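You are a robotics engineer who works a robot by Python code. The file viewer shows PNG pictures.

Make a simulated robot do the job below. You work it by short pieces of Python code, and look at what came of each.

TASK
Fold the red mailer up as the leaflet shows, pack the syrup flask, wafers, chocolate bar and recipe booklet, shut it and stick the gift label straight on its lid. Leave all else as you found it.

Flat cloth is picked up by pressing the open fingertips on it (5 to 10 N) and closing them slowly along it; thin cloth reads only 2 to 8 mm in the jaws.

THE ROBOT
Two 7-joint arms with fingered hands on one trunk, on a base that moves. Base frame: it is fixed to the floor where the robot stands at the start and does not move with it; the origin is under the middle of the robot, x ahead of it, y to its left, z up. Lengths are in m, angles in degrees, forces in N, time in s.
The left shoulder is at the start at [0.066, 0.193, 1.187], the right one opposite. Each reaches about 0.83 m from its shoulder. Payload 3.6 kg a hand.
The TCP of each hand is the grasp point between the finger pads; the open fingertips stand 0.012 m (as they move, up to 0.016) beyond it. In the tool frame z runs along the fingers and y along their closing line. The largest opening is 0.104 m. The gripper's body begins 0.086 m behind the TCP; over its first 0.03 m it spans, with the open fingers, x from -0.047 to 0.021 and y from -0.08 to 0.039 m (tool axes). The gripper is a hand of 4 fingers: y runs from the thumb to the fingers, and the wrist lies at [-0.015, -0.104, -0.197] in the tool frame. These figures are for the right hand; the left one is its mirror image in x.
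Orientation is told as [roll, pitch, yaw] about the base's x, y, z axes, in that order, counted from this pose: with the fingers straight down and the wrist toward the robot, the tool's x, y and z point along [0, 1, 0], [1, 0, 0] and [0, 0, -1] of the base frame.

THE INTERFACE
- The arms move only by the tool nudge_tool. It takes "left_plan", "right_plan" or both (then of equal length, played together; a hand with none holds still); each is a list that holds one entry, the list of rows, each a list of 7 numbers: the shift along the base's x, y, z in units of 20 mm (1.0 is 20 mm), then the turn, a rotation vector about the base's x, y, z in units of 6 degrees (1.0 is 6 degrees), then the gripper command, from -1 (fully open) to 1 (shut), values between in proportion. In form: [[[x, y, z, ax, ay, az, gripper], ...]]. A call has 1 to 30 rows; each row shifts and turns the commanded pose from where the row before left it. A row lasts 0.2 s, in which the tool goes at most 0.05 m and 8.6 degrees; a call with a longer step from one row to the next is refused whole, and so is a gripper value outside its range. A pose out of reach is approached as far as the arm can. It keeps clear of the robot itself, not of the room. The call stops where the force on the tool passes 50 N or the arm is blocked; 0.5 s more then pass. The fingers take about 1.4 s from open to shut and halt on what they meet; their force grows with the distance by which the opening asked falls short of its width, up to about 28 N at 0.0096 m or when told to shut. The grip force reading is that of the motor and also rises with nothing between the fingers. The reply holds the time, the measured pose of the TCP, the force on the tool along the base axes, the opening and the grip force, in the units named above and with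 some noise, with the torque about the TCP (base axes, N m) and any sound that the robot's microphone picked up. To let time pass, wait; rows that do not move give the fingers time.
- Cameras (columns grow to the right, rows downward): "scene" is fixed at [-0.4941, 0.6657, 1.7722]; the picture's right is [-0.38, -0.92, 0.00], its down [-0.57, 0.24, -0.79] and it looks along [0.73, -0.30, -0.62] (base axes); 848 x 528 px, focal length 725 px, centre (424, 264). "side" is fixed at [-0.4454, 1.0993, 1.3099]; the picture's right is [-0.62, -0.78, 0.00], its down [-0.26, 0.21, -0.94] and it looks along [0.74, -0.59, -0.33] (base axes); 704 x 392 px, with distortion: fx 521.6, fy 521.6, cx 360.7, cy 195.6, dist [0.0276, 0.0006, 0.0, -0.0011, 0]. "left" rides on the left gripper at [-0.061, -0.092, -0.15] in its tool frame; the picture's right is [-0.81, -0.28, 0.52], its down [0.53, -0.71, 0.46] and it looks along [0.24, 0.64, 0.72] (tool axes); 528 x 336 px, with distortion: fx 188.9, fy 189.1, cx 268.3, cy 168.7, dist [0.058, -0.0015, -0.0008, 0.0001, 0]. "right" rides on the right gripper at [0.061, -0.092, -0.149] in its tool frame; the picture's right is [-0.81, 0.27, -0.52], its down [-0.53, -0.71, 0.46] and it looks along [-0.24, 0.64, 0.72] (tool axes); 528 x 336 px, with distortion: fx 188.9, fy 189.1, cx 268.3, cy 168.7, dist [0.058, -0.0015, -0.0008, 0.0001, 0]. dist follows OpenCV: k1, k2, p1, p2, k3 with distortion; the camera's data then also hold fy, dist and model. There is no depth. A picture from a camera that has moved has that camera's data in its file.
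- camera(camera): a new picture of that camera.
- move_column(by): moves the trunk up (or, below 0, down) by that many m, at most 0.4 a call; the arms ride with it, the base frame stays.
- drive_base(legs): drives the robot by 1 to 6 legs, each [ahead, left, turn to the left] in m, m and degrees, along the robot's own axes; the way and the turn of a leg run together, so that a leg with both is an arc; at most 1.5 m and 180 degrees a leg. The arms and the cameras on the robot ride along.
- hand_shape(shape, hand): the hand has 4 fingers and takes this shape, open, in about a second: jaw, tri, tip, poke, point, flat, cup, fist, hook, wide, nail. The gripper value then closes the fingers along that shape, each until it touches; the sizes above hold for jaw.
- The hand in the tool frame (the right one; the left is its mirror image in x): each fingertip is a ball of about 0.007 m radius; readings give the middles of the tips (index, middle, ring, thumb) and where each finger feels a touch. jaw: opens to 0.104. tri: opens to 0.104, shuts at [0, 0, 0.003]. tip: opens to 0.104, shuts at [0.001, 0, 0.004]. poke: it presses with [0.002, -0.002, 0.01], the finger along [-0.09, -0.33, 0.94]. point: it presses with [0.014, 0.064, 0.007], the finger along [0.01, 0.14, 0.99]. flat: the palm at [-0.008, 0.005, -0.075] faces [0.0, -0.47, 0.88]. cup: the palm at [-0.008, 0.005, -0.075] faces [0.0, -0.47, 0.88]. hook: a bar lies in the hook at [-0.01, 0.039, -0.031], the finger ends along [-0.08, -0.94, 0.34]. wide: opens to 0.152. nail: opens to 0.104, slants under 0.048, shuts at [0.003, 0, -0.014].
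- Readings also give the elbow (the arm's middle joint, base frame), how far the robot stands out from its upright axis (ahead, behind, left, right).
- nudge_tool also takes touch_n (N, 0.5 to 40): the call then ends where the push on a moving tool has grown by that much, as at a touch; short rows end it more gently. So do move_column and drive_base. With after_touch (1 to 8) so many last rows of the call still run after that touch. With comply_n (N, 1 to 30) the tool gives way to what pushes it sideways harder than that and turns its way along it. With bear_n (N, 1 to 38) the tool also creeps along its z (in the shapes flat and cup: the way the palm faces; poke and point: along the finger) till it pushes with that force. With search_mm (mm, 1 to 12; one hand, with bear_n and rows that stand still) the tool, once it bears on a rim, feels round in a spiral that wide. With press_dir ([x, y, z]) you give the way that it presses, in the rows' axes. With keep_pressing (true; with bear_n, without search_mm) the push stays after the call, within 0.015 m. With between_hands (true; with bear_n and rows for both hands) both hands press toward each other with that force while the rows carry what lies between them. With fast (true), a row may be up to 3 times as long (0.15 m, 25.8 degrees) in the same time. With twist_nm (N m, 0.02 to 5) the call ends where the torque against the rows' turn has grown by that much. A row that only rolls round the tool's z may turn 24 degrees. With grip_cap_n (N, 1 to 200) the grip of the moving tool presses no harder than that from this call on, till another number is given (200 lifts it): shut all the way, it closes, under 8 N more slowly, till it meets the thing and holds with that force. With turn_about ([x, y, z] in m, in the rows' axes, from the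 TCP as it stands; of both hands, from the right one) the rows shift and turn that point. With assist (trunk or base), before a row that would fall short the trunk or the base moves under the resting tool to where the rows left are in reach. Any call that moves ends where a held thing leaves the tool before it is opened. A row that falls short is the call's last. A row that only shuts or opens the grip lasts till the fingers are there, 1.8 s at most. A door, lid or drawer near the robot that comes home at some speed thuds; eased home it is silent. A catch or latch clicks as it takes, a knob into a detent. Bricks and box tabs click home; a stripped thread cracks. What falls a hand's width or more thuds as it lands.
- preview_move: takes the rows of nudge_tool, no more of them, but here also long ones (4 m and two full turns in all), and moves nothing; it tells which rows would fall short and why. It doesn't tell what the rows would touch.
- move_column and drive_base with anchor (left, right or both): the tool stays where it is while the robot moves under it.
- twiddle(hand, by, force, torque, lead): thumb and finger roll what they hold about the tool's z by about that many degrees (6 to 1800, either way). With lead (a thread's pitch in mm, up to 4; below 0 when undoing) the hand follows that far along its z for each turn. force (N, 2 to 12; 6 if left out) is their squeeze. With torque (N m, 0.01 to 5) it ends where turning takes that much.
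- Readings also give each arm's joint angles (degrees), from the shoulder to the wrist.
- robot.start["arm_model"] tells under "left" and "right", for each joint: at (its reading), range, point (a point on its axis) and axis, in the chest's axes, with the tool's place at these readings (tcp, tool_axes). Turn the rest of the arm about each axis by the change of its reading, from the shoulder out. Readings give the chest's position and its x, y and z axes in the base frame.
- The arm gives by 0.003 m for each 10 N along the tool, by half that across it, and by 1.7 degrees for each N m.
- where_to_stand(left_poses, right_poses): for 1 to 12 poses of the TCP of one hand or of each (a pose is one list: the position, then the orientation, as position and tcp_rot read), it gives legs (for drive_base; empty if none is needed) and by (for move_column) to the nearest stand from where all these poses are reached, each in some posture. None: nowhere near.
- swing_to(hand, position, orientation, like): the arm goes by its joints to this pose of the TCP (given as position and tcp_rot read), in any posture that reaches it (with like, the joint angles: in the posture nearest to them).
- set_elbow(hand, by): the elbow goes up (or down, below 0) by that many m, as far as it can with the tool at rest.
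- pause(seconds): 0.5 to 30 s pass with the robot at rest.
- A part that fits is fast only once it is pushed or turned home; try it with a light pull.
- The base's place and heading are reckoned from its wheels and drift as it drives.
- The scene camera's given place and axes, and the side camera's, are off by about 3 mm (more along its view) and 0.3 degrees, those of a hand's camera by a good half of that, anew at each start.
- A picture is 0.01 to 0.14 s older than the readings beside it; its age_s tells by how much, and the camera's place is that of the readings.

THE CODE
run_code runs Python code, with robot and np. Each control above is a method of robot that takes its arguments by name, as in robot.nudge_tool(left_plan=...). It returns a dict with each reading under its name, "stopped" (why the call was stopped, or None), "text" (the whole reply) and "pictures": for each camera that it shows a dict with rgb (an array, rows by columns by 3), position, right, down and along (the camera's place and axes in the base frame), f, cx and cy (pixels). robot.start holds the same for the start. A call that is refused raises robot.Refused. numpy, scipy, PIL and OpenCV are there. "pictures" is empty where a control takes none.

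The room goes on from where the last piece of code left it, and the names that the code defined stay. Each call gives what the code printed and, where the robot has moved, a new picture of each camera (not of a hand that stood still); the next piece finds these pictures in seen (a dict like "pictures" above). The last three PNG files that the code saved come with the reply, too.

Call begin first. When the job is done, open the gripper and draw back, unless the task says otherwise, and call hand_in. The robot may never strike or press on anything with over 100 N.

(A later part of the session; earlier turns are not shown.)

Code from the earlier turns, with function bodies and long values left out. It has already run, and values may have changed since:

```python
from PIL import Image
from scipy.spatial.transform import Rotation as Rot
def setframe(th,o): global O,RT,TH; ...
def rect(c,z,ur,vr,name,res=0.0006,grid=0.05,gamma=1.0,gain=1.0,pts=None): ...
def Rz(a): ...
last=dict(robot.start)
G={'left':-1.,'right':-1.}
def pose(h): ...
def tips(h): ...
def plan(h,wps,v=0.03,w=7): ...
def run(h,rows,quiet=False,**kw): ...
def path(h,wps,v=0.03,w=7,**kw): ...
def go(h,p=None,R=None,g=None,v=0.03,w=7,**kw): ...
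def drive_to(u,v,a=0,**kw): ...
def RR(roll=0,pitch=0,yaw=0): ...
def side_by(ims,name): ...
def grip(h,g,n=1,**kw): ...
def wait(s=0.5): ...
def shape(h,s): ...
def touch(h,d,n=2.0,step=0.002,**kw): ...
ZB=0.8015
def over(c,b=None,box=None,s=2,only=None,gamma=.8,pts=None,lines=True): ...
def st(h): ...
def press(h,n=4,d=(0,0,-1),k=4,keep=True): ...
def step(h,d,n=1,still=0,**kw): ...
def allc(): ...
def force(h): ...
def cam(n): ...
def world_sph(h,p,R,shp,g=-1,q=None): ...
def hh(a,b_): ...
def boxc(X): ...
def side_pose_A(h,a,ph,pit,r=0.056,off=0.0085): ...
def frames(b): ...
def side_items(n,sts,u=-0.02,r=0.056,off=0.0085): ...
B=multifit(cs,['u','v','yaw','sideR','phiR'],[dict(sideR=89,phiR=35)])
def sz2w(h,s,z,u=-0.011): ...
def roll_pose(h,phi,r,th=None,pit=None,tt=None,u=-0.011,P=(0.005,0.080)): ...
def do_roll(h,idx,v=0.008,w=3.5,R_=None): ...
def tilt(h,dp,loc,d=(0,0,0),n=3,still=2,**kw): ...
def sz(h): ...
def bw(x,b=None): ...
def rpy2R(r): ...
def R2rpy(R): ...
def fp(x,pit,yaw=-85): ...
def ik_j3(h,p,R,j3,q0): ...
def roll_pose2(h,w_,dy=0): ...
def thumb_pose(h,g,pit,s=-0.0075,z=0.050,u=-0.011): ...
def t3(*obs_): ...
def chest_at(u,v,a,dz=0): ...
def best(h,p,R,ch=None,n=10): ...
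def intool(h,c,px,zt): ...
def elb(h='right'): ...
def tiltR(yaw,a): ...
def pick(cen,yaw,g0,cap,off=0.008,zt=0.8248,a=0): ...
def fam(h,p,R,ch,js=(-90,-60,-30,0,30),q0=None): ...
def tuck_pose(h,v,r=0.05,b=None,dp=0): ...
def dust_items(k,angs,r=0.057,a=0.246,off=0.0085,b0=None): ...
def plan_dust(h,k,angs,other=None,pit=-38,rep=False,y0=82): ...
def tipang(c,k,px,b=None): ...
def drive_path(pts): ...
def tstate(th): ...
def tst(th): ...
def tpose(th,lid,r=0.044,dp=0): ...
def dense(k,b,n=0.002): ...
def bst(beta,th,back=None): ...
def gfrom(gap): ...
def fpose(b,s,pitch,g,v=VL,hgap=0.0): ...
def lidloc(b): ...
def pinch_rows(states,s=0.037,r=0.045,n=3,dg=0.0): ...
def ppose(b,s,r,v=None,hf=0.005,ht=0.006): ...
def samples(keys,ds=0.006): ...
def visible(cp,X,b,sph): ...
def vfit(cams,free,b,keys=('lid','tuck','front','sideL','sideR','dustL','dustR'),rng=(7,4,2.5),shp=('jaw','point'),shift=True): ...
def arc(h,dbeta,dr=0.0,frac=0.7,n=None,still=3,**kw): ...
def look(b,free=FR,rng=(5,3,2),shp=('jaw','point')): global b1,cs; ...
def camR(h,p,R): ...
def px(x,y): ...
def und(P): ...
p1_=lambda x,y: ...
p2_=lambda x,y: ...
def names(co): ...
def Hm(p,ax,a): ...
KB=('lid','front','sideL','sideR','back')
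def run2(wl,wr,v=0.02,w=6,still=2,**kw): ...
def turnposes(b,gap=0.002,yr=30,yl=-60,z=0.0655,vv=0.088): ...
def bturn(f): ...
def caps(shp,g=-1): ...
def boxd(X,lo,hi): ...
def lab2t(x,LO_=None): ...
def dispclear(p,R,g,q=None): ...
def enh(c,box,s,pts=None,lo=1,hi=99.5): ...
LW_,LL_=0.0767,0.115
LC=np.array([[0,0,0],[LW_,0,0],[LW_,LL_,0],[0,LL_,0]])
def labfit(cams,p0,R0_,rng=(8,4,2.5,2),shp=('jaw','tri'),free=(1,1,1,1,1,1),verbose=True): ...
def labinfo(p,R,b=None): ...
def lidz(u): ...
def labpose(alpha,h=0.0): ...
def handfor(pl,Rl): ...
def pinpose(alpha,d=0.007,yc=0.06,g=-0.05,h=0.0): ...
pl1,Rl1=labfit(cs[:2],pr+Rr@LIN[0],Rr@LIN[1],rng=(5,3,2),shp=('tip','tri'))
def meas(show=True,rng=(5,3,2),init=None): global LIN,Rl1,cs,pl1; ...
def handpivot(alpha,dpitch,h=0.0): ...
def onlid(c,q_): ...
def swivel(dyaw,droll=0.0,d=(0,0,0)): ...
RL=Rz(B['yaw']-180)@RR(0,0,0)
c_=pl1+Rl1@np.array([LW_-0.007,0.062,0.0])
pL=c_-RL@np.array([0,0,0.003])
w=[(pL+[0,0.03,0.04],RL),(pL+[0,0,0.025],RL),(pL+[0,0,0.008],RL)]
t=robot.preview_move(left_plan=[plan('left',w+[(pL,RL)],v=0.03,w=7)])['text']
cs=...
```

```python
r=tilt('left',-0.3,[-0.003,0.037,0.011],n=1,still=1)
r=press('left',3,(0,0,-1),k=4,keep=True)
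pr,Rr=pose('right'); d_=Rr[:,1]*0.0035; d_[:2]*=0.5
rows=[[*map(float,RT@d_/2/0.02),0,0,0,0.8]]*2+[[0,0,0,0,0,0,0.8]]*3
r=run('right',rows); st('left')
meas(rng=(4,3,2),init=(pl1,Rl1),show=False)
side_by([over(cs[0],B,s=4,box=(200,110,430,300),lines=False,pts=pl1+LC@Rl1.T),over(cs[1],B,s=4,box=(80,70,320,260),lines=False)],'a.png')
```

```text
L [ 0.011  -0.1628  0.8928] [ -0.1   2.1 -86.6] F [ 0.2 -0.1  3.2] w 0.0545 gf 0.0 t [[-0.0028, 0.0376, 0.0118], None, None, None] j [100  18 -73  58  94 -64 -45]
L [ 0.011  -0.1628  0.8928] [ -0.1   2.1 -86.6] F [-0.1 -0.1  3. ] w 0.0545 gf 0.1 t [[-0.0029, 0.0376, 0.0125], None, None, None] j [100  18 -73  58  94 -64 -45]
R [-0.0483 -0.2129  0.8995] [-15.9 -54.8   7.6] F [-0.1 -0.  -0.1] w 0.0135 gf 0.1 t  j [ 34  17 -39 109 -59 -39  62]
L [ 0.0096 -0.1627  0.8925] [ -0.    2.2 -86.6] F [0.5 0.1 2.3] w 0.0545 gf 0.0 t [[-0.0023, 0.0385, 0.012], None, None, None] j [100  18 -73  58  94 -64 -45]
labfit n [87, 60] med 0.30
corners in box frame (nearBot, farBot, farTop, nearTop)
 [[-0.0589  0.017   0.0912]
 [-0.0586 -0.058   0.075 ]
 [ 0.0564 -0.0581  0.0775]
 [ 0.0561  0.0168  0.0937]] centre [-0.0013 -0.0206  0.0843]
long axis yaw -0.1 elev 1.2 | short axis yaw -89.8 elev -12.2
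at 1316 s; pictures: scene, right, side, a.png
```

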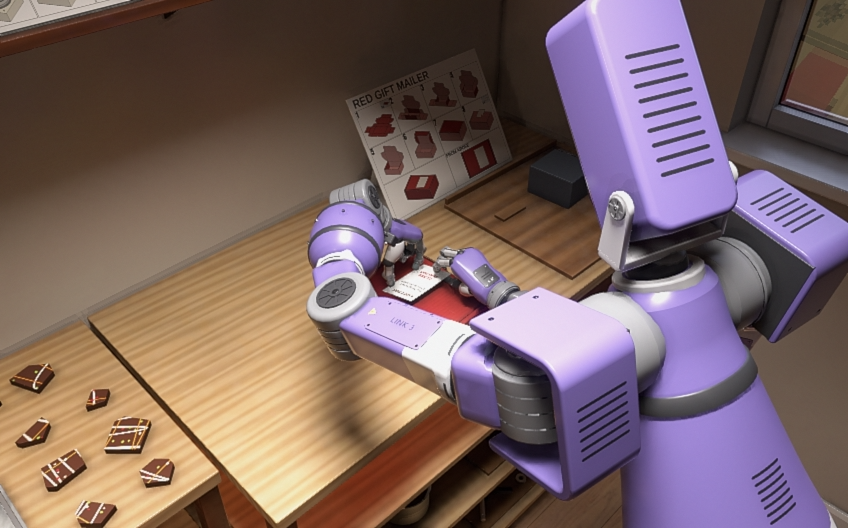

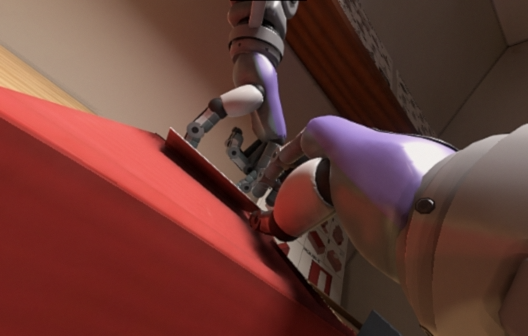

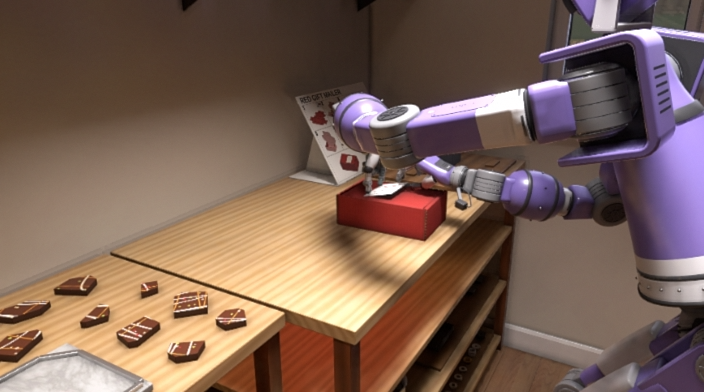

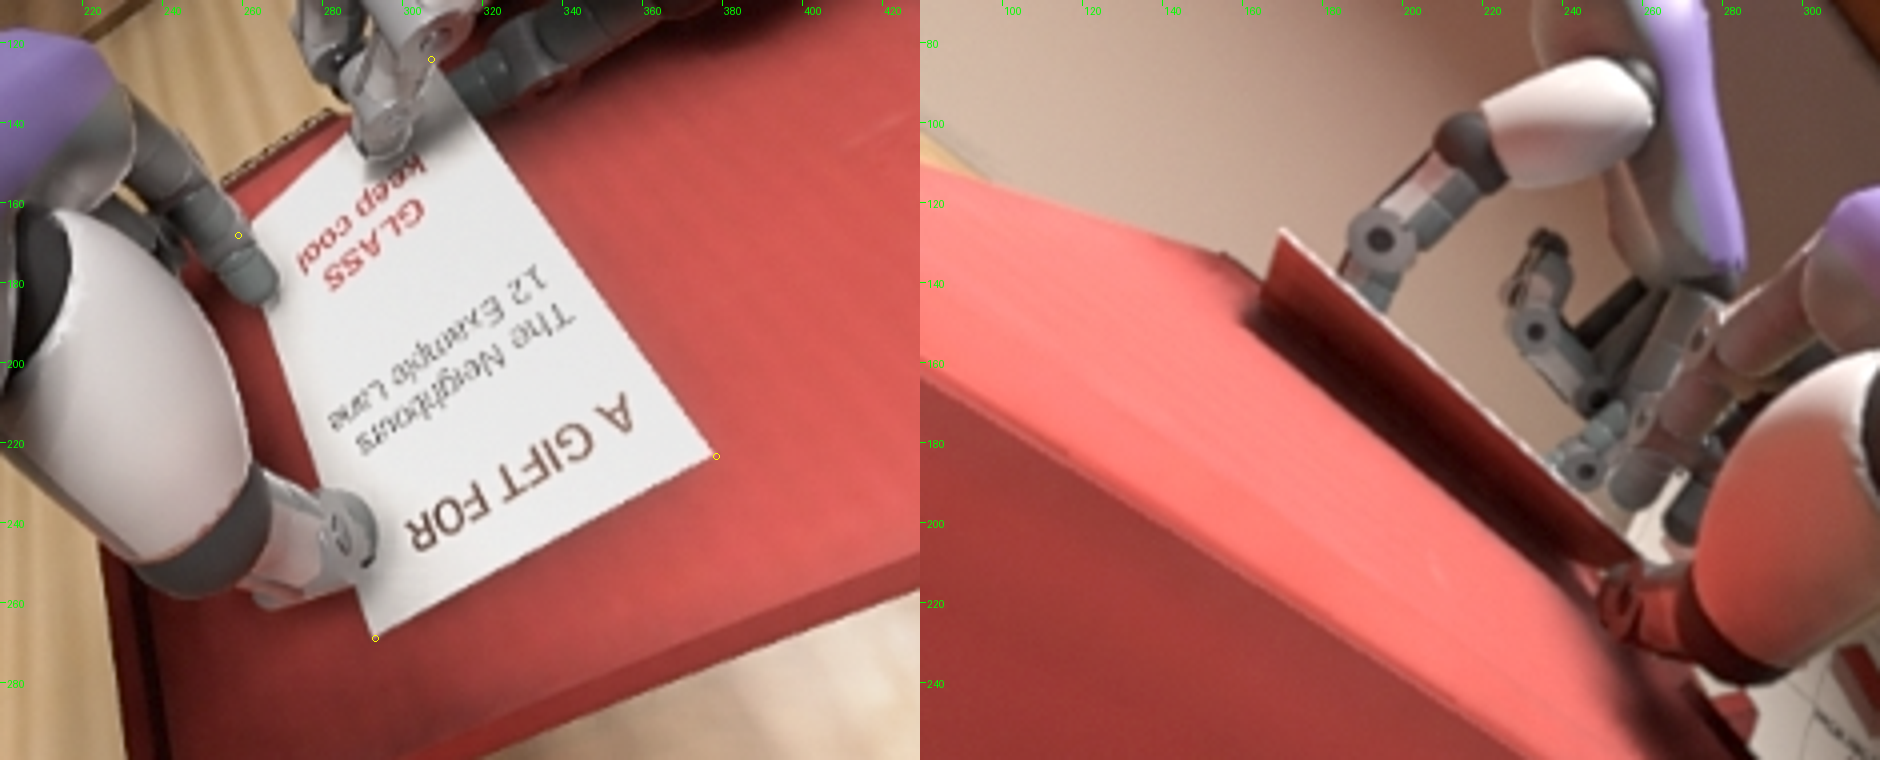

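```python
d_=Rz(B['yaw'])@np.array([-0.22,0.975,0])
r=step('right',d_*0.024,n=16,still=3); st('left')
cs=allc(); pl1,Rl1=labfit(cs[:1],*labpose(0,-0.001),rng=(8,5,3,2),shp=('tip','tri')); labinfo(pl1,Rl1)
side_by([over(cs[0],B,s=4,box=(200,110,430,300),lines=False,pts=pl1+LC@Rl1.T),over(cs[1],B,s=4,box=(80,70,320,260),lines=False)],'a.png')
```

```text
R [-0.0706 -0.219   0.9003] [-15.9 -54.8   7.6] F [ 0.1 -0.   0.4] w 0.0111 gf 0.0 t  j [ 31  19 -38 114 -60 -40  62]
L [ 0.0097 -0.1617  0.891 ] [ -0.1   1.8 -87. ] F [-0.   0.3  2. ] w 0.0549 gf 0.1 t [[-0.0032, 0.0374, 0.012], None, None, None] j [ 99  18 -73  58  94 -64 -46]
labfit n [98] med 0.01
corners in box frame (nearBot, farBot, farTop, nearTop)
 [[-0.0578  0.0192  0.074 ]
 [-0.0577 -0.0575  0.0739]
 [ 0.0572 -0.0574  0.0775]
 [ 0.0571  0.0193  0.0776]] centre [-0.0003 -0.0191  0.0757]
long axis yaw 0.1 elev 1.8 | short axis yaw -89.9 elev -0.1
at 1320 s; pictures: scene, right, side, a.png
```

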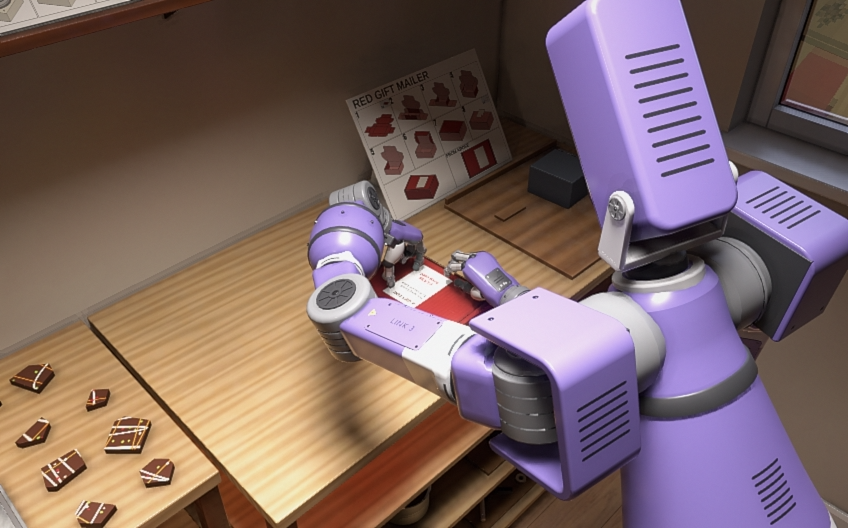

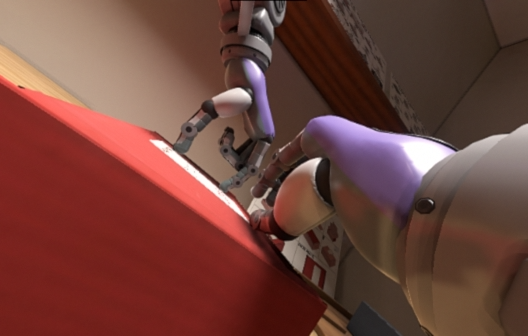

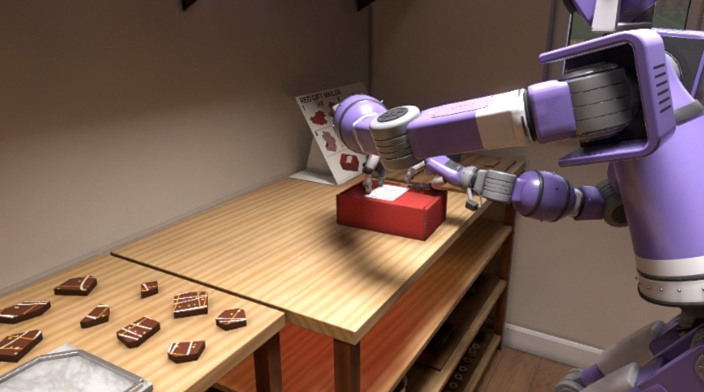

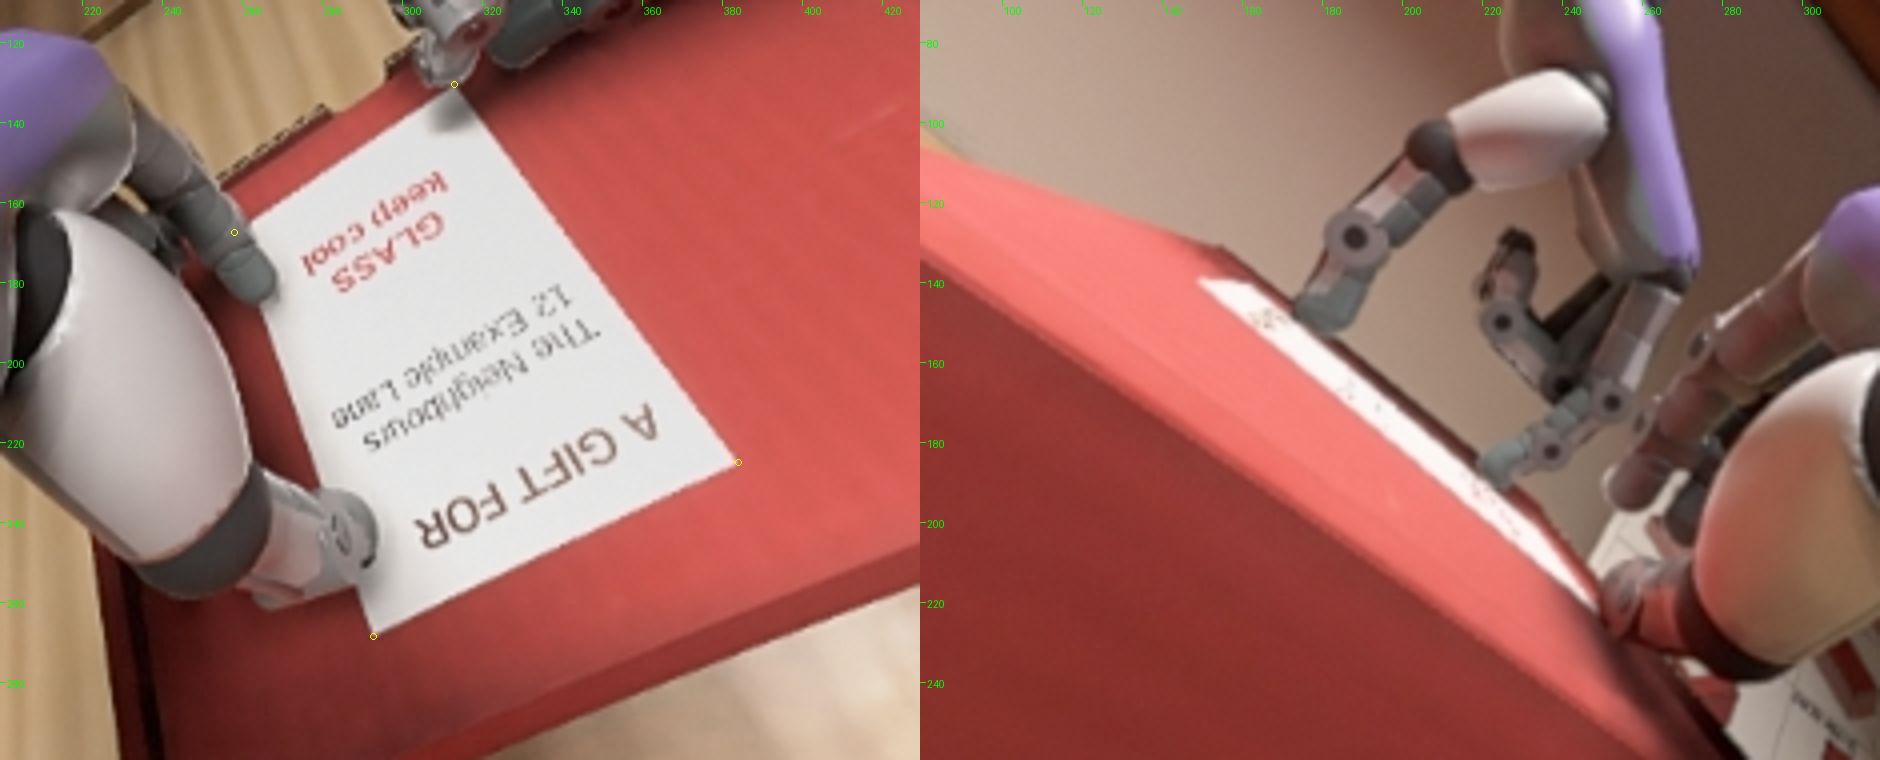

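```python
pr,Rr=pose('right')
r=path('right',[(pr+[-0.005,-0.003,0.03],Rr),(np.array([-0.09,-0.36,0.98]),RR(0,-30,35))],v=0.015,w=5); elb('right')
r=press('left',7,(0,0,-1),k=8,keep=False); wait(1.0); st('left')
RLp=pose('left')[1]; pL0=pose('left')[0].copy()
ex_=Rz(B['yaw'])@np.array([0,1.,0]); ey_=Rz(B['yaw'])@np.array([1.,0,0])
def press_at(dx,dy=0.0,n=7):
    r=step('left',[0,0,0.009],n=2)
    r=go('left',pL0+ex_*dx+ey_*dy+[0,0,0.007+0.03*dy],RLp,v=0.008)
    r=touch('left',[0,0,-0.012],n=2.0,step=0.002)
    r=press('left',n,(0,0,-1),k=8,keep=False); wait(0.8); st('left')
press_at(0.031)
cs=allc(); pl1,Rl1=labfit(cs[:2],*labpose(0,-0.002),rng=(6,4,2),shp=('tip','tri')); labinfo(pl1,Rl1)
side_by([over(cs[0],B,s=1.8,only=['lid'],pts=pl1+LC@Rl1.T),over(cs[1],B,s=1.8,only=['lid'],pts=pl1+LC@Rl1.T)],'a.png')
```

```text
R [-0.0904 -0.3605  0.9805] [  0.1 -30.   35. ] F [-0.2  0.6 -0.2] w 0.0111 gf 0.2 t  j [ 97  74 -82 108 114 -17 -36]
   elbow [-0.508 -0.578  1.147] [0.665, 0.26, 0.338, 0.55]
L [ 0.01   -0.1629  0.8912] [ -0.1   1.7 -87. ] F [-0.2  0.1  6.4] w 0.0542 gf 0.1 t [[-0.0033, 0.0371, 0.0131], None, None, None] j [ 99  18 -73  58  94 -64 -46]
L [ 0.0101 -0.1627  0.8909] [ -0.1   1.6 -87. ] F [-0.   0.9  5.1] w 0.0542 gf 0.0 t [[-0.0023, 0.0369, 0.0115], None, None, None] j [ 99  18 -72  58  94 -64 -46]
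L [ 0.0108 -0.1632  0.8965] [ -0.1   2.1 -87.1] F [0.3 0.3 0.3] w 0.0554 gf 0.1 t  j [100  18 -72  58  94 -65 -45]
L [-0.0221 -0.1632  0.8983] [ -0.3   1.9 -87.1] F [ 0.5  0.5 -0.1] w 0.0563 gf 0.1 t  j [ 98  23 -73  70  91 -64 -37]
  >> stopped in row 6 (left hand): the force on the tool changed by as much as was asked; the commanded pose now lies on the row's line, as far along as the tool got
L [-0.0215 -0.1634  0.892 ] [ -0.4   1.7 -87.1] F [ 0.2 -0.4  0.5] w 0.054 gf 0.1 t  j [ 97  23 -73  70  91 -63 -37]
L [-0.0215 -0.1638  0.8921] [ -0.1   1.2 -86.9] F [0.4 0.3 6.6] w 0.0548 gf 0.2 t [[-0.0028, 0.0378, 0.0121], None, None, [-0.004, -0.0381, 0.012]] j [ 97  23 -73  70  90 -63 -37]
L [-0.0221 -0.1651  0.8898] [ -0.1   1.7 -86.9] F [-0.1 -0.6  7.5] w 0.0549 gf 0.2 t [[-0.0029, 0.0379, 0.0116], None, None, [-0.0037, -0.0388, 0.0114]] j [ 97  23 -73  70  90 -63 -37]
labfit n [77, 105] med 0.20
corners in box frame (nearBot, farBot, farTop, nearTop)
 [[-0.0578  0.0202  0.0742]
 [-0.0579 -0.0565  0.0747]
 [ 0.057  -0.0566  0.0783]
 [ 0.0571  0.0201  0.0778]] centre [-0.0004 -0.0182  0.0763]
long axis yaw -0.0 elev 1.8 | short axis yaw -90.1 elev 0.3
at 1333 s; pictures: scene, right, left, side, a.png
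```

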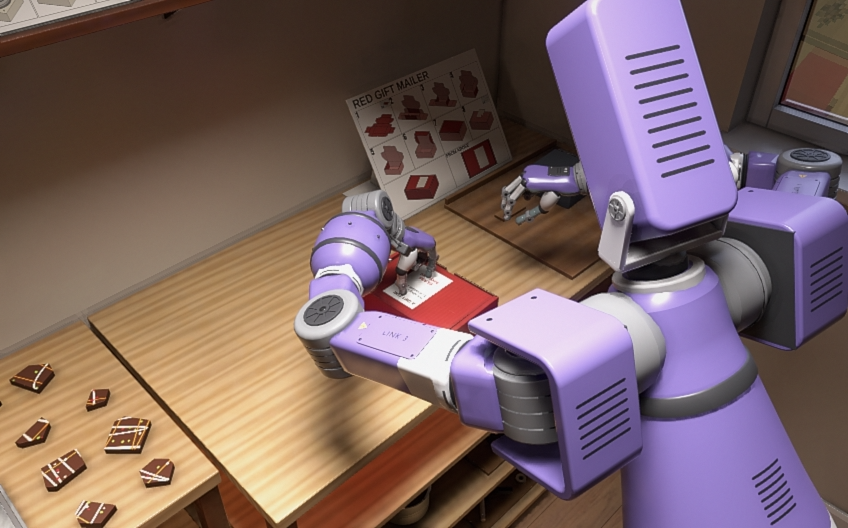

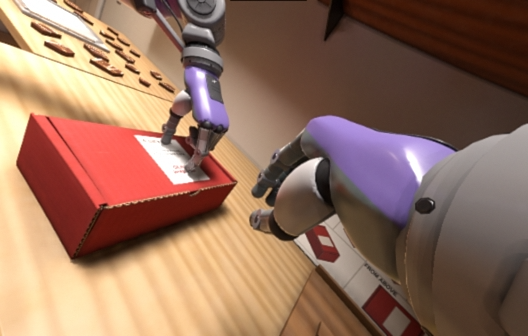

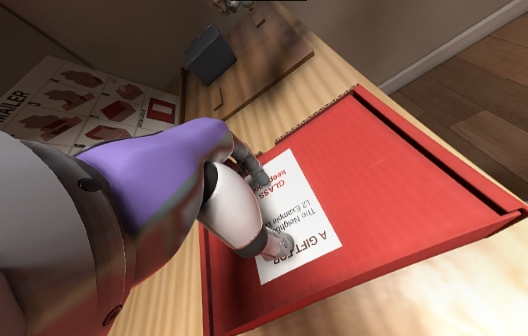

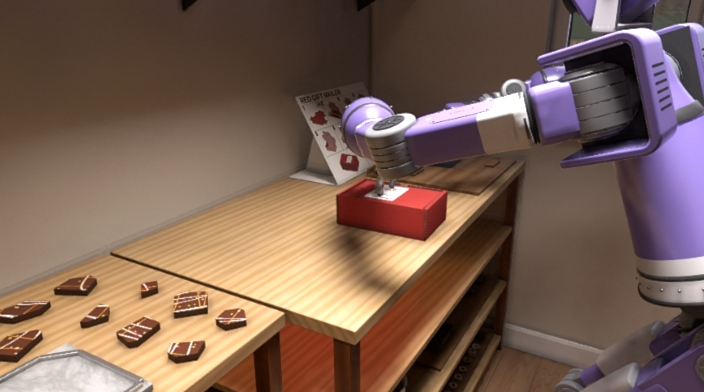

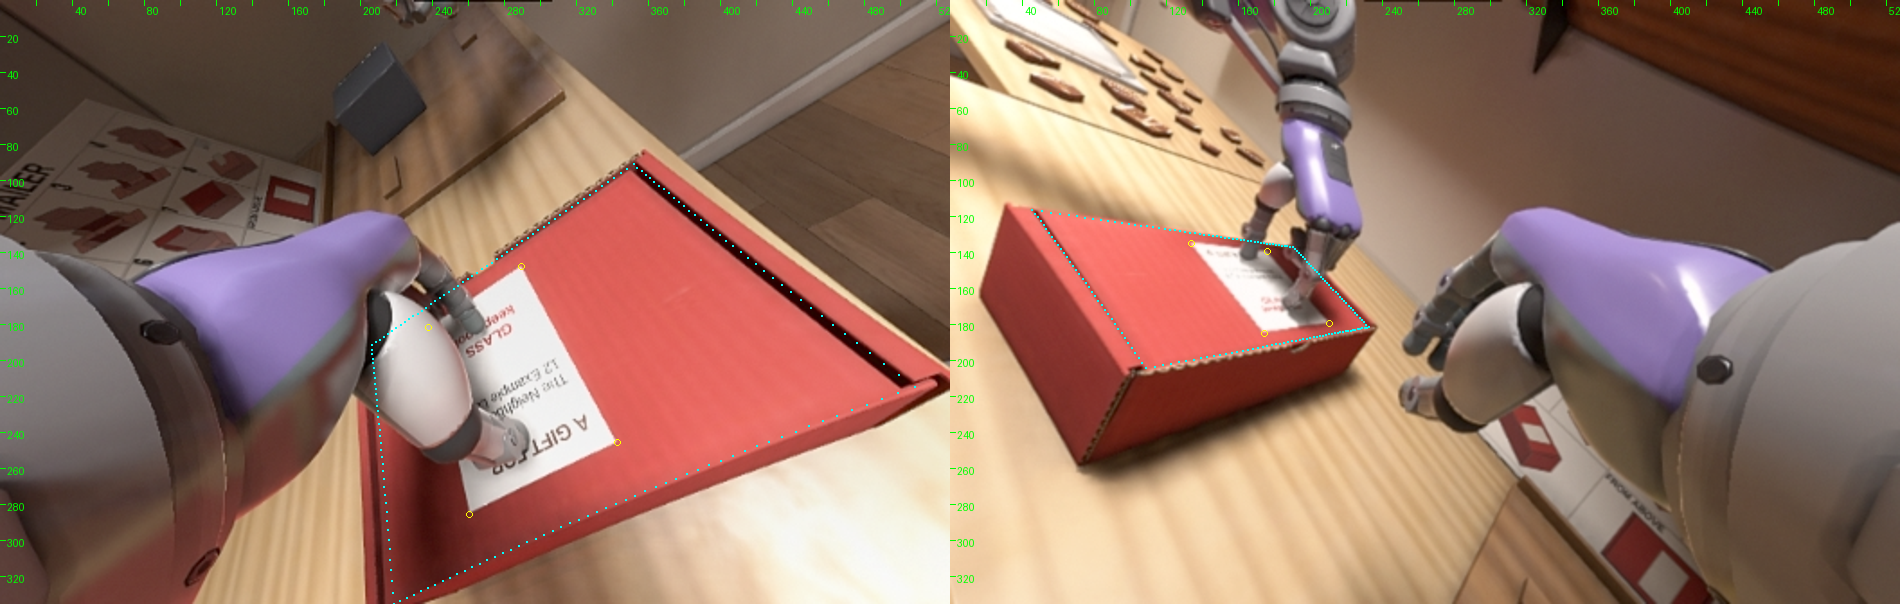

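```python
def press_at(dx,dy=0.0,n=8,g=None,dp=0.0):
    r=step('left',[0,0,0.010],n=2,quiet=True)
    if g is not None and abs(g-G['left'])>0.01: grip('left',g,1,quiet=True)
    R=Rot.from_rotvec(RLp[:,0]*np.radians(dp)).as_matrix()@RLp
    r=go('left',pL0+ex_*dx+ey_*dy+[0,0,0.007],R,v=0.008,quiet=True)
    r=touch('left',[0,0,-0.012],n=2.0,step=0.002,quiet=True)
    r=run('left',[[0,0,0,0,0,0,G['left']]]*9,bear_n=n,press_dir=[0,0,-1.],quiet=True); wait(0.8)
    t_=last.get('left_touch') or [None]*4; p,R=pose('left')
    print('F %.1f'%force('left')[2],[((p+R@np.array(x)-pl1)@Rl1)[:2].round(3).tolist() for x in t_ if x is not None])
press_at(0.058)
for dx in [0.058,0.03,0.002]: press_at(dx,-0.004,g=-0.42)
for dx in [0.004,0.03,0.056]: press_at(dx,-0.003,g=0.7)
cs=allc(); pl1,Rl1=labfit(cs[:2],pl1,Rl1,rng=(6,4,2),shp=('tip','tri')); labinfo(pl1,Rl1)
```

```text
>> stopped in row 5 (left hand): the force on the tool changed by as much as was asked; the commanded pose now lies on the row's line, as far along as the tool got
F 9.3 [[0.011, 0.023], [0.009, 0.1]]
  >> stopped in row 6 (left hand): the force on the tool changed by as much as was asked; the commanded pose now lies on the row's line, as far along as the tool got
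F 9.0 [[0.012, 0.009], [0.011, 0.104]]
  >> stopped in row 2 (left hand): the held thing left the tool; the commanded pose is now the measured one
  >> stopped in row 6 (left hand): the force on the tool changed by as much as was asked; the commanded pose now lies on the row's line, as far along as the tool got
F 8.2 [[0.04, 0.008], [0.039, 0.108]]
  >> stopped in row 6 (left hand): the force on the tool changed by as much as was asked; the commanded pose now lies on the row's line, as far along as the tool got
F 9.4 [[0.066, 0.01], [0.066, 0.109]]
  >> stopped in row 5 (left hand): the force on the tool changed by as much as was asked; the commanded pose now lies on the row's line, as far along as the tool got
F 9.1 [[0.064, 0.04], [0.064, 0.077]]
  >> stopped in row 2 (left hand): the held thing left the tool; the commanded pose is now the measured one
  >> stopped in row 6 (left hand): the force on the tool changed by as much as was asked; the commanded pose now lies on the row's line, as far along as the tool got
F 7.0 [[0.039, 0.041], [0.037, 0.075]]
  >> stopped in row 6 (left hand): the force on the tool changed by as much as was asked; the commanded pose now lies on the row's line, as far along as the tool got
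F 6.3 [[0.014, 0.04], [0.015, 0.076]]
labfit n [77, 96] med 0.20
corners in box frame (nearBot, farBot, farTop, nearTop)
 [[-0.0575  0.0199  0.0738]
 [-0.0575 -0.0568  0.0744]
 [ 0.0574 -0.0568  0.0783]
 [ 0.0574  0.0199  0.0777]] centre [-0.0001 -0.0184  0.0761]
long axis yaw 0.0 elev 1.9 | short axis yaw -90.0 elev 0.5
at 1381 s; pictures: scene, left, side
```

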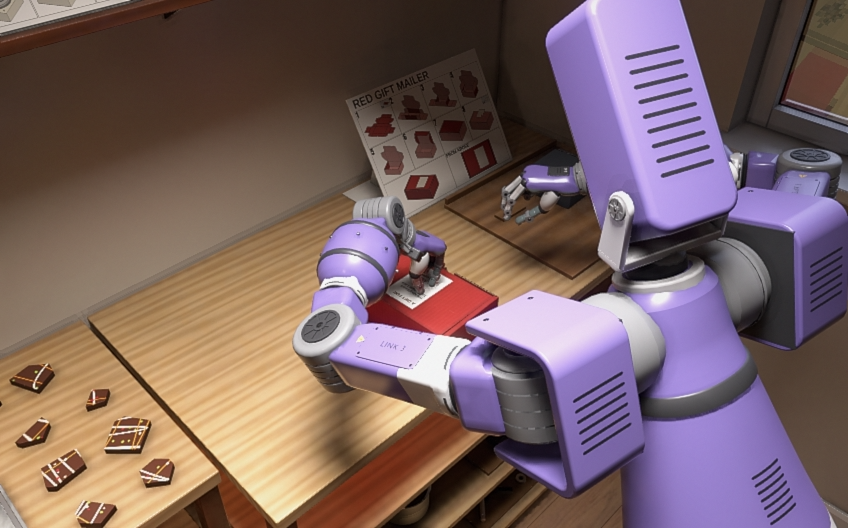

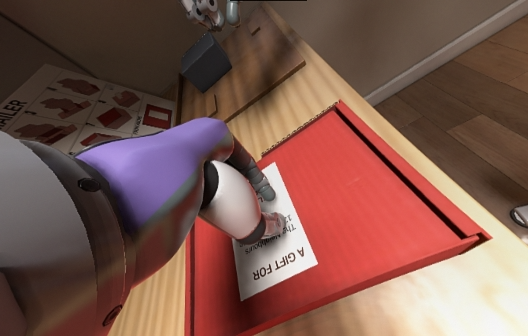

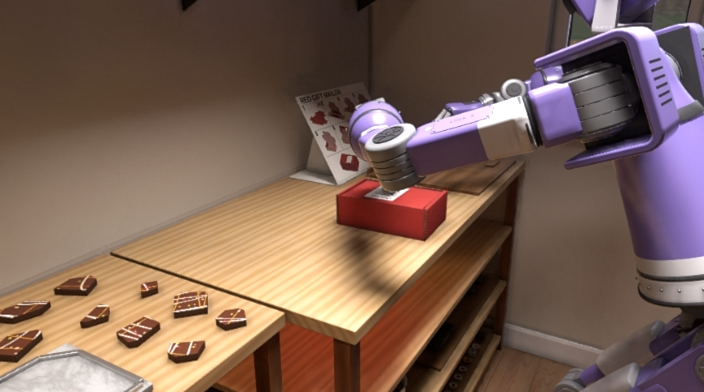

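```python
def both(cam_):
    bb=vfit([cam_],['u','v','yaw'],B,keys=KB,shp=('tip','tri'),shift=False,rng=(6,4,2))
    p_,R_=labfit([cam_],pl1,Rl1,rng=(6,4,2),shp=('tip','tri'),free=(1,1,0,0,0,1)); C=(p_+LC@R_.T-bw([0,0,0],bb))@Rz(bb['yaw']); y=Rz(-bb['yaw'])@R_[:,1]
    print('   label rel box',C.mean(0).round(4),'yaw %.2f'%np.degrees(np.arctan2(y[1],y[0]))); return bb
r=press('left',2.5,(0,0,-1),k=8,keep=False); wait(0.5); st('left')
both(cam('right'))
for i in range(4):
    r=step('left',-ex_*0.002,n=1,still=2)
bb=both(cam('right'))
```

```text
L [-0.0454 -0.168   0.891 ] [ -0.1   1.4 -87. ] F [ 0.1 -0.5  3.5] w 0.0151 gf 0.1 t [None, None, None, [-0.0039, -0.02, 0.0124]] j [ 93  24 -69  78  84 -65 -32]
L [-0.0454 -0.1678  0.8908] [ -0.1   1.5 -86.9] F [-0.6  0.9  3.3] w 0.0156 gf 0.1 t [None, None, None, [-0.0039, -0.0203, 0.0117]] j [ 93  24 -69  78  84 -65 -32]
vfit {'u': -0.0408, 'v': -0.1697, 'yaw': 92.6} n [299] med 0.34 [[-0.0, 0.0]]
labfit n [97] med 0.08
   label rel box [ 0.0012 -0.0168  0.0761] yaw 0.63
L [-0.0431 -0.17    0.8903] [ -0.1   1.4 -87. ] F [-1.3  0.6  4. ] w 0.0166 gf 0.1 t [[-0.0037, 0.016, 0.0115], None, None, [-0.0019, -0.0178, 0.0123]] j [ 93  24 -68  77  85 -65 -32]
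L [-0.0401 -0.1682  0.8917] [  0.3   1.6 -87. ] F [-0.7 -0.3  2.8] w 0.0154 gf 0.1 t [[-0.0024, 0.017, 0.0116], None, None, [-0.005, -0.0191, 0.0121]] j [ 94  24 -68  77  84 -65 -32]
L [-0.0395 -0.1684  0.8912] [  0.3   1.6 -87.2] F [-1.  -0.1  3.3] w 0.0146 gf 0.1 t [[-0.0028, 0.0154, 0.0135], None, None, None] j [ 94  24 -68  76  85 -65 -33]
L [-0.0369 -0.1685  0.8919] [  0.2   1.6 -87.2] F [-1.   0.2  3.8] w 0.0162 gf 0.1 t [[-0.0022, 0.0162, 0.0113], None, None, [-0.0025, -0.0199, 0.0127]] j [ 94  23 -68  75  85 -65 -34]
vfit {'u': -0.0408, 'v': -0.1697, 'yaw': 92.6} n [300] med 0.35 [[-0.0, 0.0]]
labfit n [104] med 0.02
   label rel box [ 0.0012 -0.0167  0.0761] yaw 0.62
at 1387 s; pictures: scene, left, side
```

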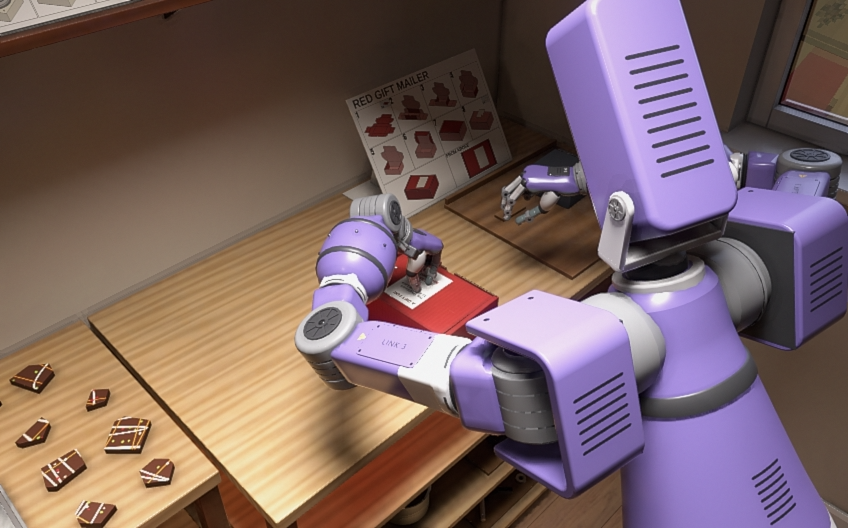

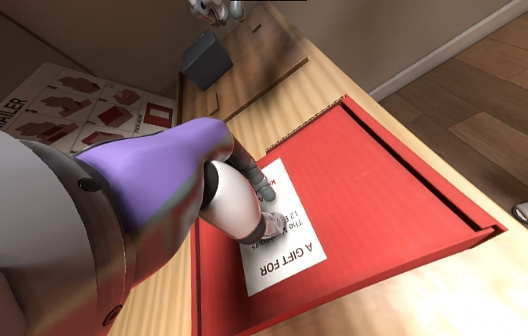

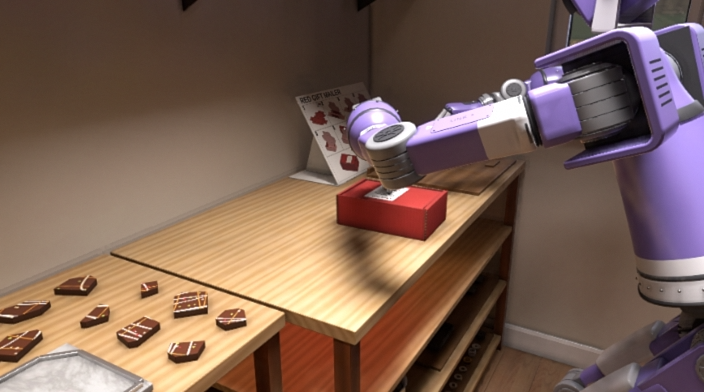

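```python
def labxy():
    p,R=pose('left'); return ((p+R@np.array([-0.003,-0.002,0.012])-pl1)@Rl1)[:2]
print(labxy())
def rub(x,y,n=9):
    d=np.array([x,y])-labxy(); dd=Rl1[:,0]*d[0]+Rl1[:,1]*d[1]; k=max(1,int(np.ceil(np.linalg.norm(dd)/0.004)))
    rows=[[*map(float,RT@dd/k/0.02),0,0,0,G['left']]]*k+[[0,0,0,0,0,0,G['left']]]
    r=run('left',rows,bear_n=n,press_dir=[0,0,-1.],quiet=True); print(labxy().round(4),force('left').round(1),r['stopped']); return r
r=press('left',9,(0,0,-1),k=6,keep=False)
rub(0.011,0.028); rub(0.011,0.087)
both(cam('right'))
for x,y in [(0.029,0.087),(0.029,0.028),(0.047,0.028),(0.047,0.087),(0.065,0.087),(0.065,0.028)]: rub(x,y)
bb=both(cam('right'))
```

```text
[0.0221 0.0607]
L [-0.0366 -0.1687  0.8921] [  0.4   1.7 -87. ] F [-0.5  0.8  8.5] w 0.0154 gf 0.1 t [[-0.003, 0.0183, 0.0125], None, None, [-0.004, -0.0194, 0.0116]] j [ 94  23 -68  75  85 -65 -34]
[0.0114 0.0297] [0.5 2.1 8.3] None
[0.0116 0.0831] [ 0.7 -2.3  7.9] None
vfit {'u': -0.0409, 'v': -0.1696, 'yaw': 92.6} n [309] med 0.41 [[-0.0, 0.0]]
labfit n [102] med 0.01
   label rel box [ 0.0022 -0.0166  0.0761] yaw 0.76
[0.027  0.0891] [-2.7 -1.1  9. ] None
[0.0301 0.0288] [1.1 0.2 7.5] None
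[0.046  0.0271] [-3.6  0.4  8.6] None
[0.0483 0.0876] [-0.6 -1.7  9.8] None
[0.0639 0.0883] [-3.   1.4  9.9] None
[0.0672 0.028 ] [0.4 1.6 7.7] None
vfit {'u': -0.0407, 'v': -0.1695, 'yaw': 92.6} n [316] med 0.29 [[0.0, -0.0]]
labfit n [109] med 0.11
   label rel box [ 0.001  -0.0166  0.0761] yaw 0.41
at 1411 s; pictures: scene, left, side
```

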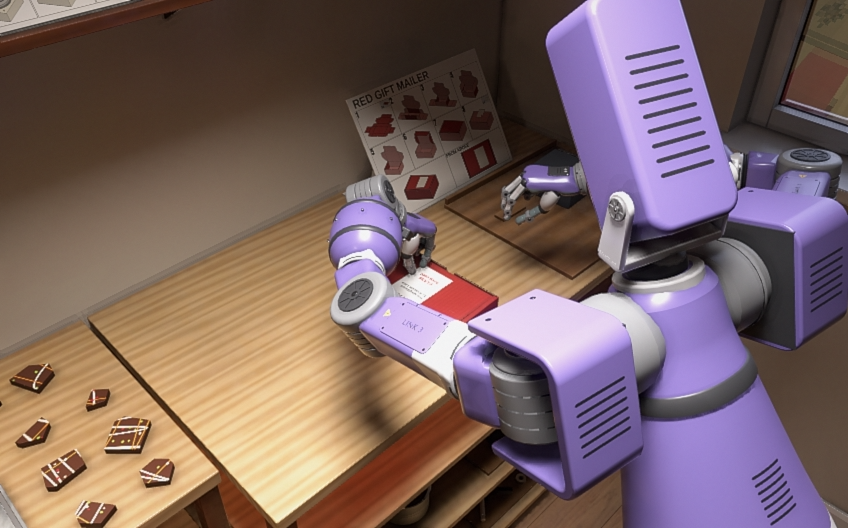

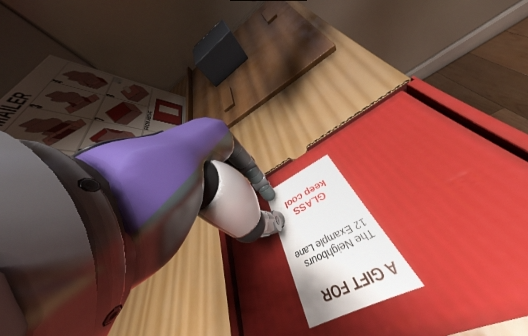

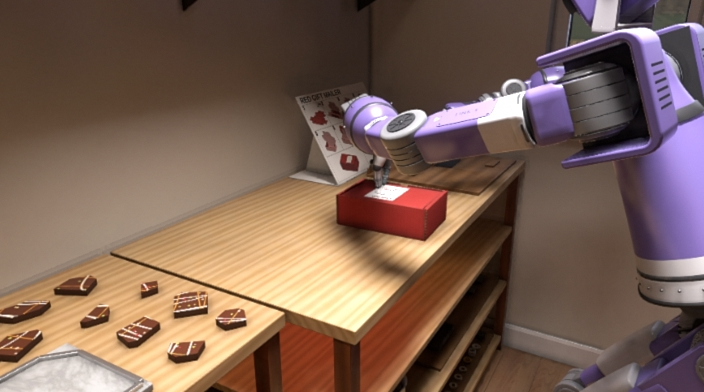

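```python
r=step('left',[0,0,0.03],n=4)
r=go('left',np.array([0.03,-0.06,0.99]),RR(0,15,-75),v=0.02,w=6); wait(15)
cs=allc()
bb=vfit(cs[:2],['u','v','yaw','back','lid','front'],B,keys=KB,shp=('tip','tri'),shift=False,rng=(6,4,2)); print('lid angle',180-bb['back']-bb['lid'])
p_,R_=labfit(cs[:2],pl1,Rl1,rng=(6,4,2),shp=('tip','tri')); labinfo(p_,R_,bb)
I=rect(cs[0],0.879,(bb['u']-0.15,bb['u']+0.15),(bb['v']-0.11,bb['v']+0.11),None,res=0.0003,grid=0,gamma=.8).rotate(-90,expand=True)
side_by([I,over(cs[1],lines=False,s=3,box=(0,70,260,290),gamma=.7)],'a.png')
```

```text
L [ 0.0087 -0.1982  0.9158] [  0.3   1.6 -87.1] F [ 0.4 -0.6  0.3] w 0.0164 gf 0.1 t  j [ 98  12 -62  55  84 -70 -43]
L [ 0.0287 -0.0601  0.991 ] [ -0.3  14.9 -74.9] F [-0.7  0.1 -0.4] w 0.0164 gf 0.0 t  j [106  25 -64  63  83 -86 -31]
vfit {'u': -0.0405, 'v': -0.1683, 'yaw': 92.8, 'back': 91.1, 'lid': 90.5, 'front': 87.3} n [304, 359] med 0.34 [[-0.0, 0.0], [0.0, 0.0]]
lid angle -1.6138275260807973
labfit n [126, 126] med 0.01
corners in box frame (nearBot, farBot, farTop, nearTop)
 [[-0.0591  0.0222  0.0746]
 [-0.0586 -0.0545  0.0751]
 [ 0.0563 -0.0538  0.079 ]
 [ 0.0559  0.0229  0.0786]] centre [-0.0014 -0.0158  0.0768]
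long axis yaw 0.3 elev 1.9 | short axis yaw -89.7 elev 0.3
at 1430 s; pictures: scene, left, side, a.png
```

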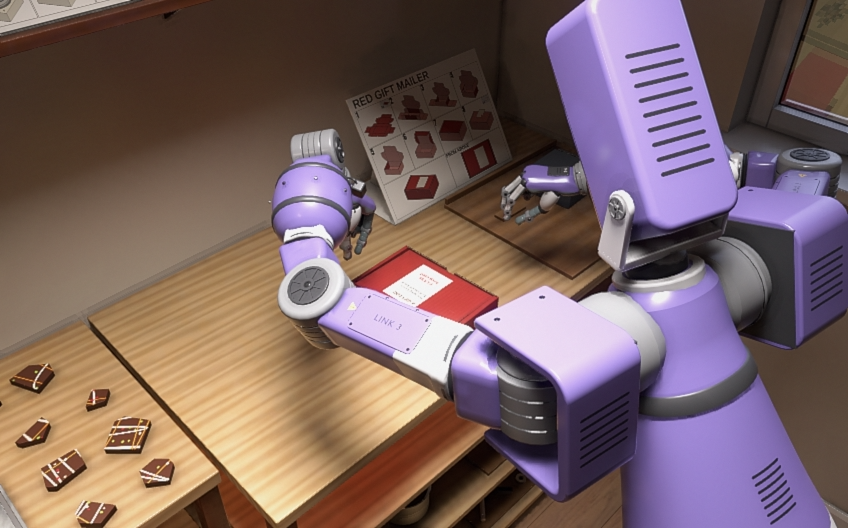

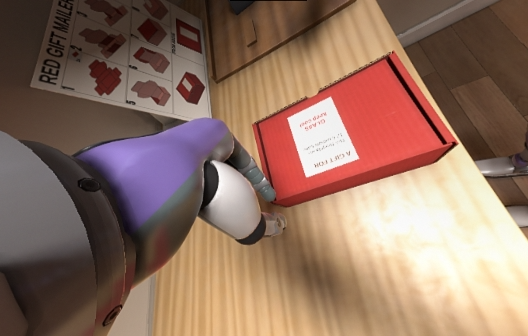

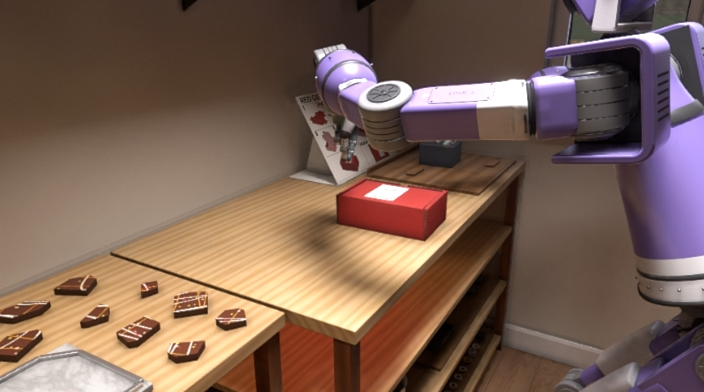

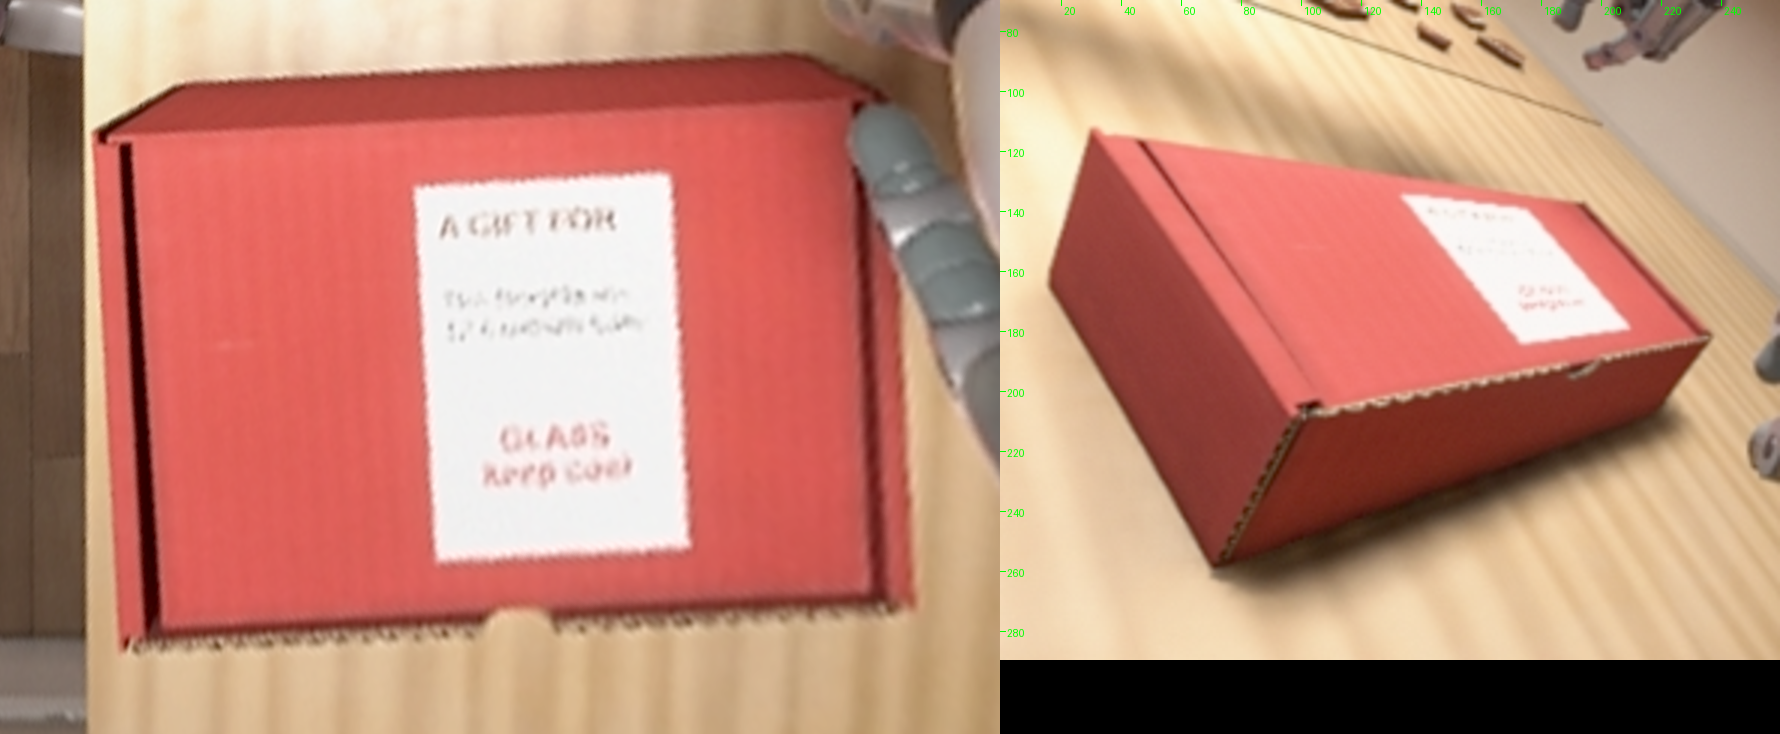

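```python
r=run2([(np.array([-0.10,0.05,1.05]),RR(0,0,-45))],[(np.array([-0.14,-0.40,1.04]),RR(0,-25,25))],v=0.025)
shape('left','jaw'); shape('right','jaw'); grip('left',-1,1,grip_cap_n=200); grip('right',-1,1,grip_cap_n=200)
r=drive_to(-0.85,-0.07,-10); wait(10)
cs=allc(); s0=robot.start['pictures']
side_by([Image.fromarray(s0['scene']['rgb']),Image.fromarray(cs[2]['rgb'])],'a.png')
side_by([Image.fromarray(s0['side']['rgb']),Image.fromarray(cs[3]['rgb'])],'b.png')
st('left'); st('right')
```

```text
L [-0.1003  0.048   1.0514] [  0.3  -0.1 -45.2] F [-0.5  0.2  0. ] w 0.0164 gf 0.1 t  j [ 94  67 -51 122  81 -75  17]
R [-0.1393 -0.3994  1.04  ] [  0.1 -24.8  24.9] F [-0.1 -0.1  0.3] w 0.0111 gf 0.0 t  j [108  86 -82 121  88 -27   0]
jaw [[-0.006, 0.0574, 0.0024], [0.0107, 0.0583, 0.0048], [0.0278, 0.0602, 0.001], [-0.0003, -0.059, 0.0017]] 0.1031
jaw [[0.0055, 0.0581, 0.0027], [-0.011, 0.0598, 0.004], [-0.0266, 0.0593, 0.0002], [0.0002, -0.0594, 0.0017]] 0.096
L [-0.1006  0.0483  1.0514] [  0.3   0.  -45.2] F [0.  0.2 0.1] w 0.1031 gf 0.0 t  j [ 94  67 -51 122  81 -75  17]
R [-0.1396 -0.399   1.0402] [  0.1 -24.8  25. ] F [-0.2  0.1  0.2] w 0.096 gf 0.1 t  j [108  86 -82 121  88 -27   0]
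(array([-0.8507, -0.0724]), np.float64(-10.153360260468187))
L [-0.3511  0.0483  1.0511] [  0.3   0.  -45.2] F [0.1 0.1 0. ] w 0.1031 gf 0.0 t  j [ 94  67 -51 122  81 -75  17]
R [-0.3908 -0.3988  1.0401] [  0.1 -25.   25. ] F [0.  0.1 0. ] w 0.096 gf 0.1 t  j [108  86 -82 121  88 -27   0]
at 1449 s; pictures: scene, right, left, side, a.png, b.png
```

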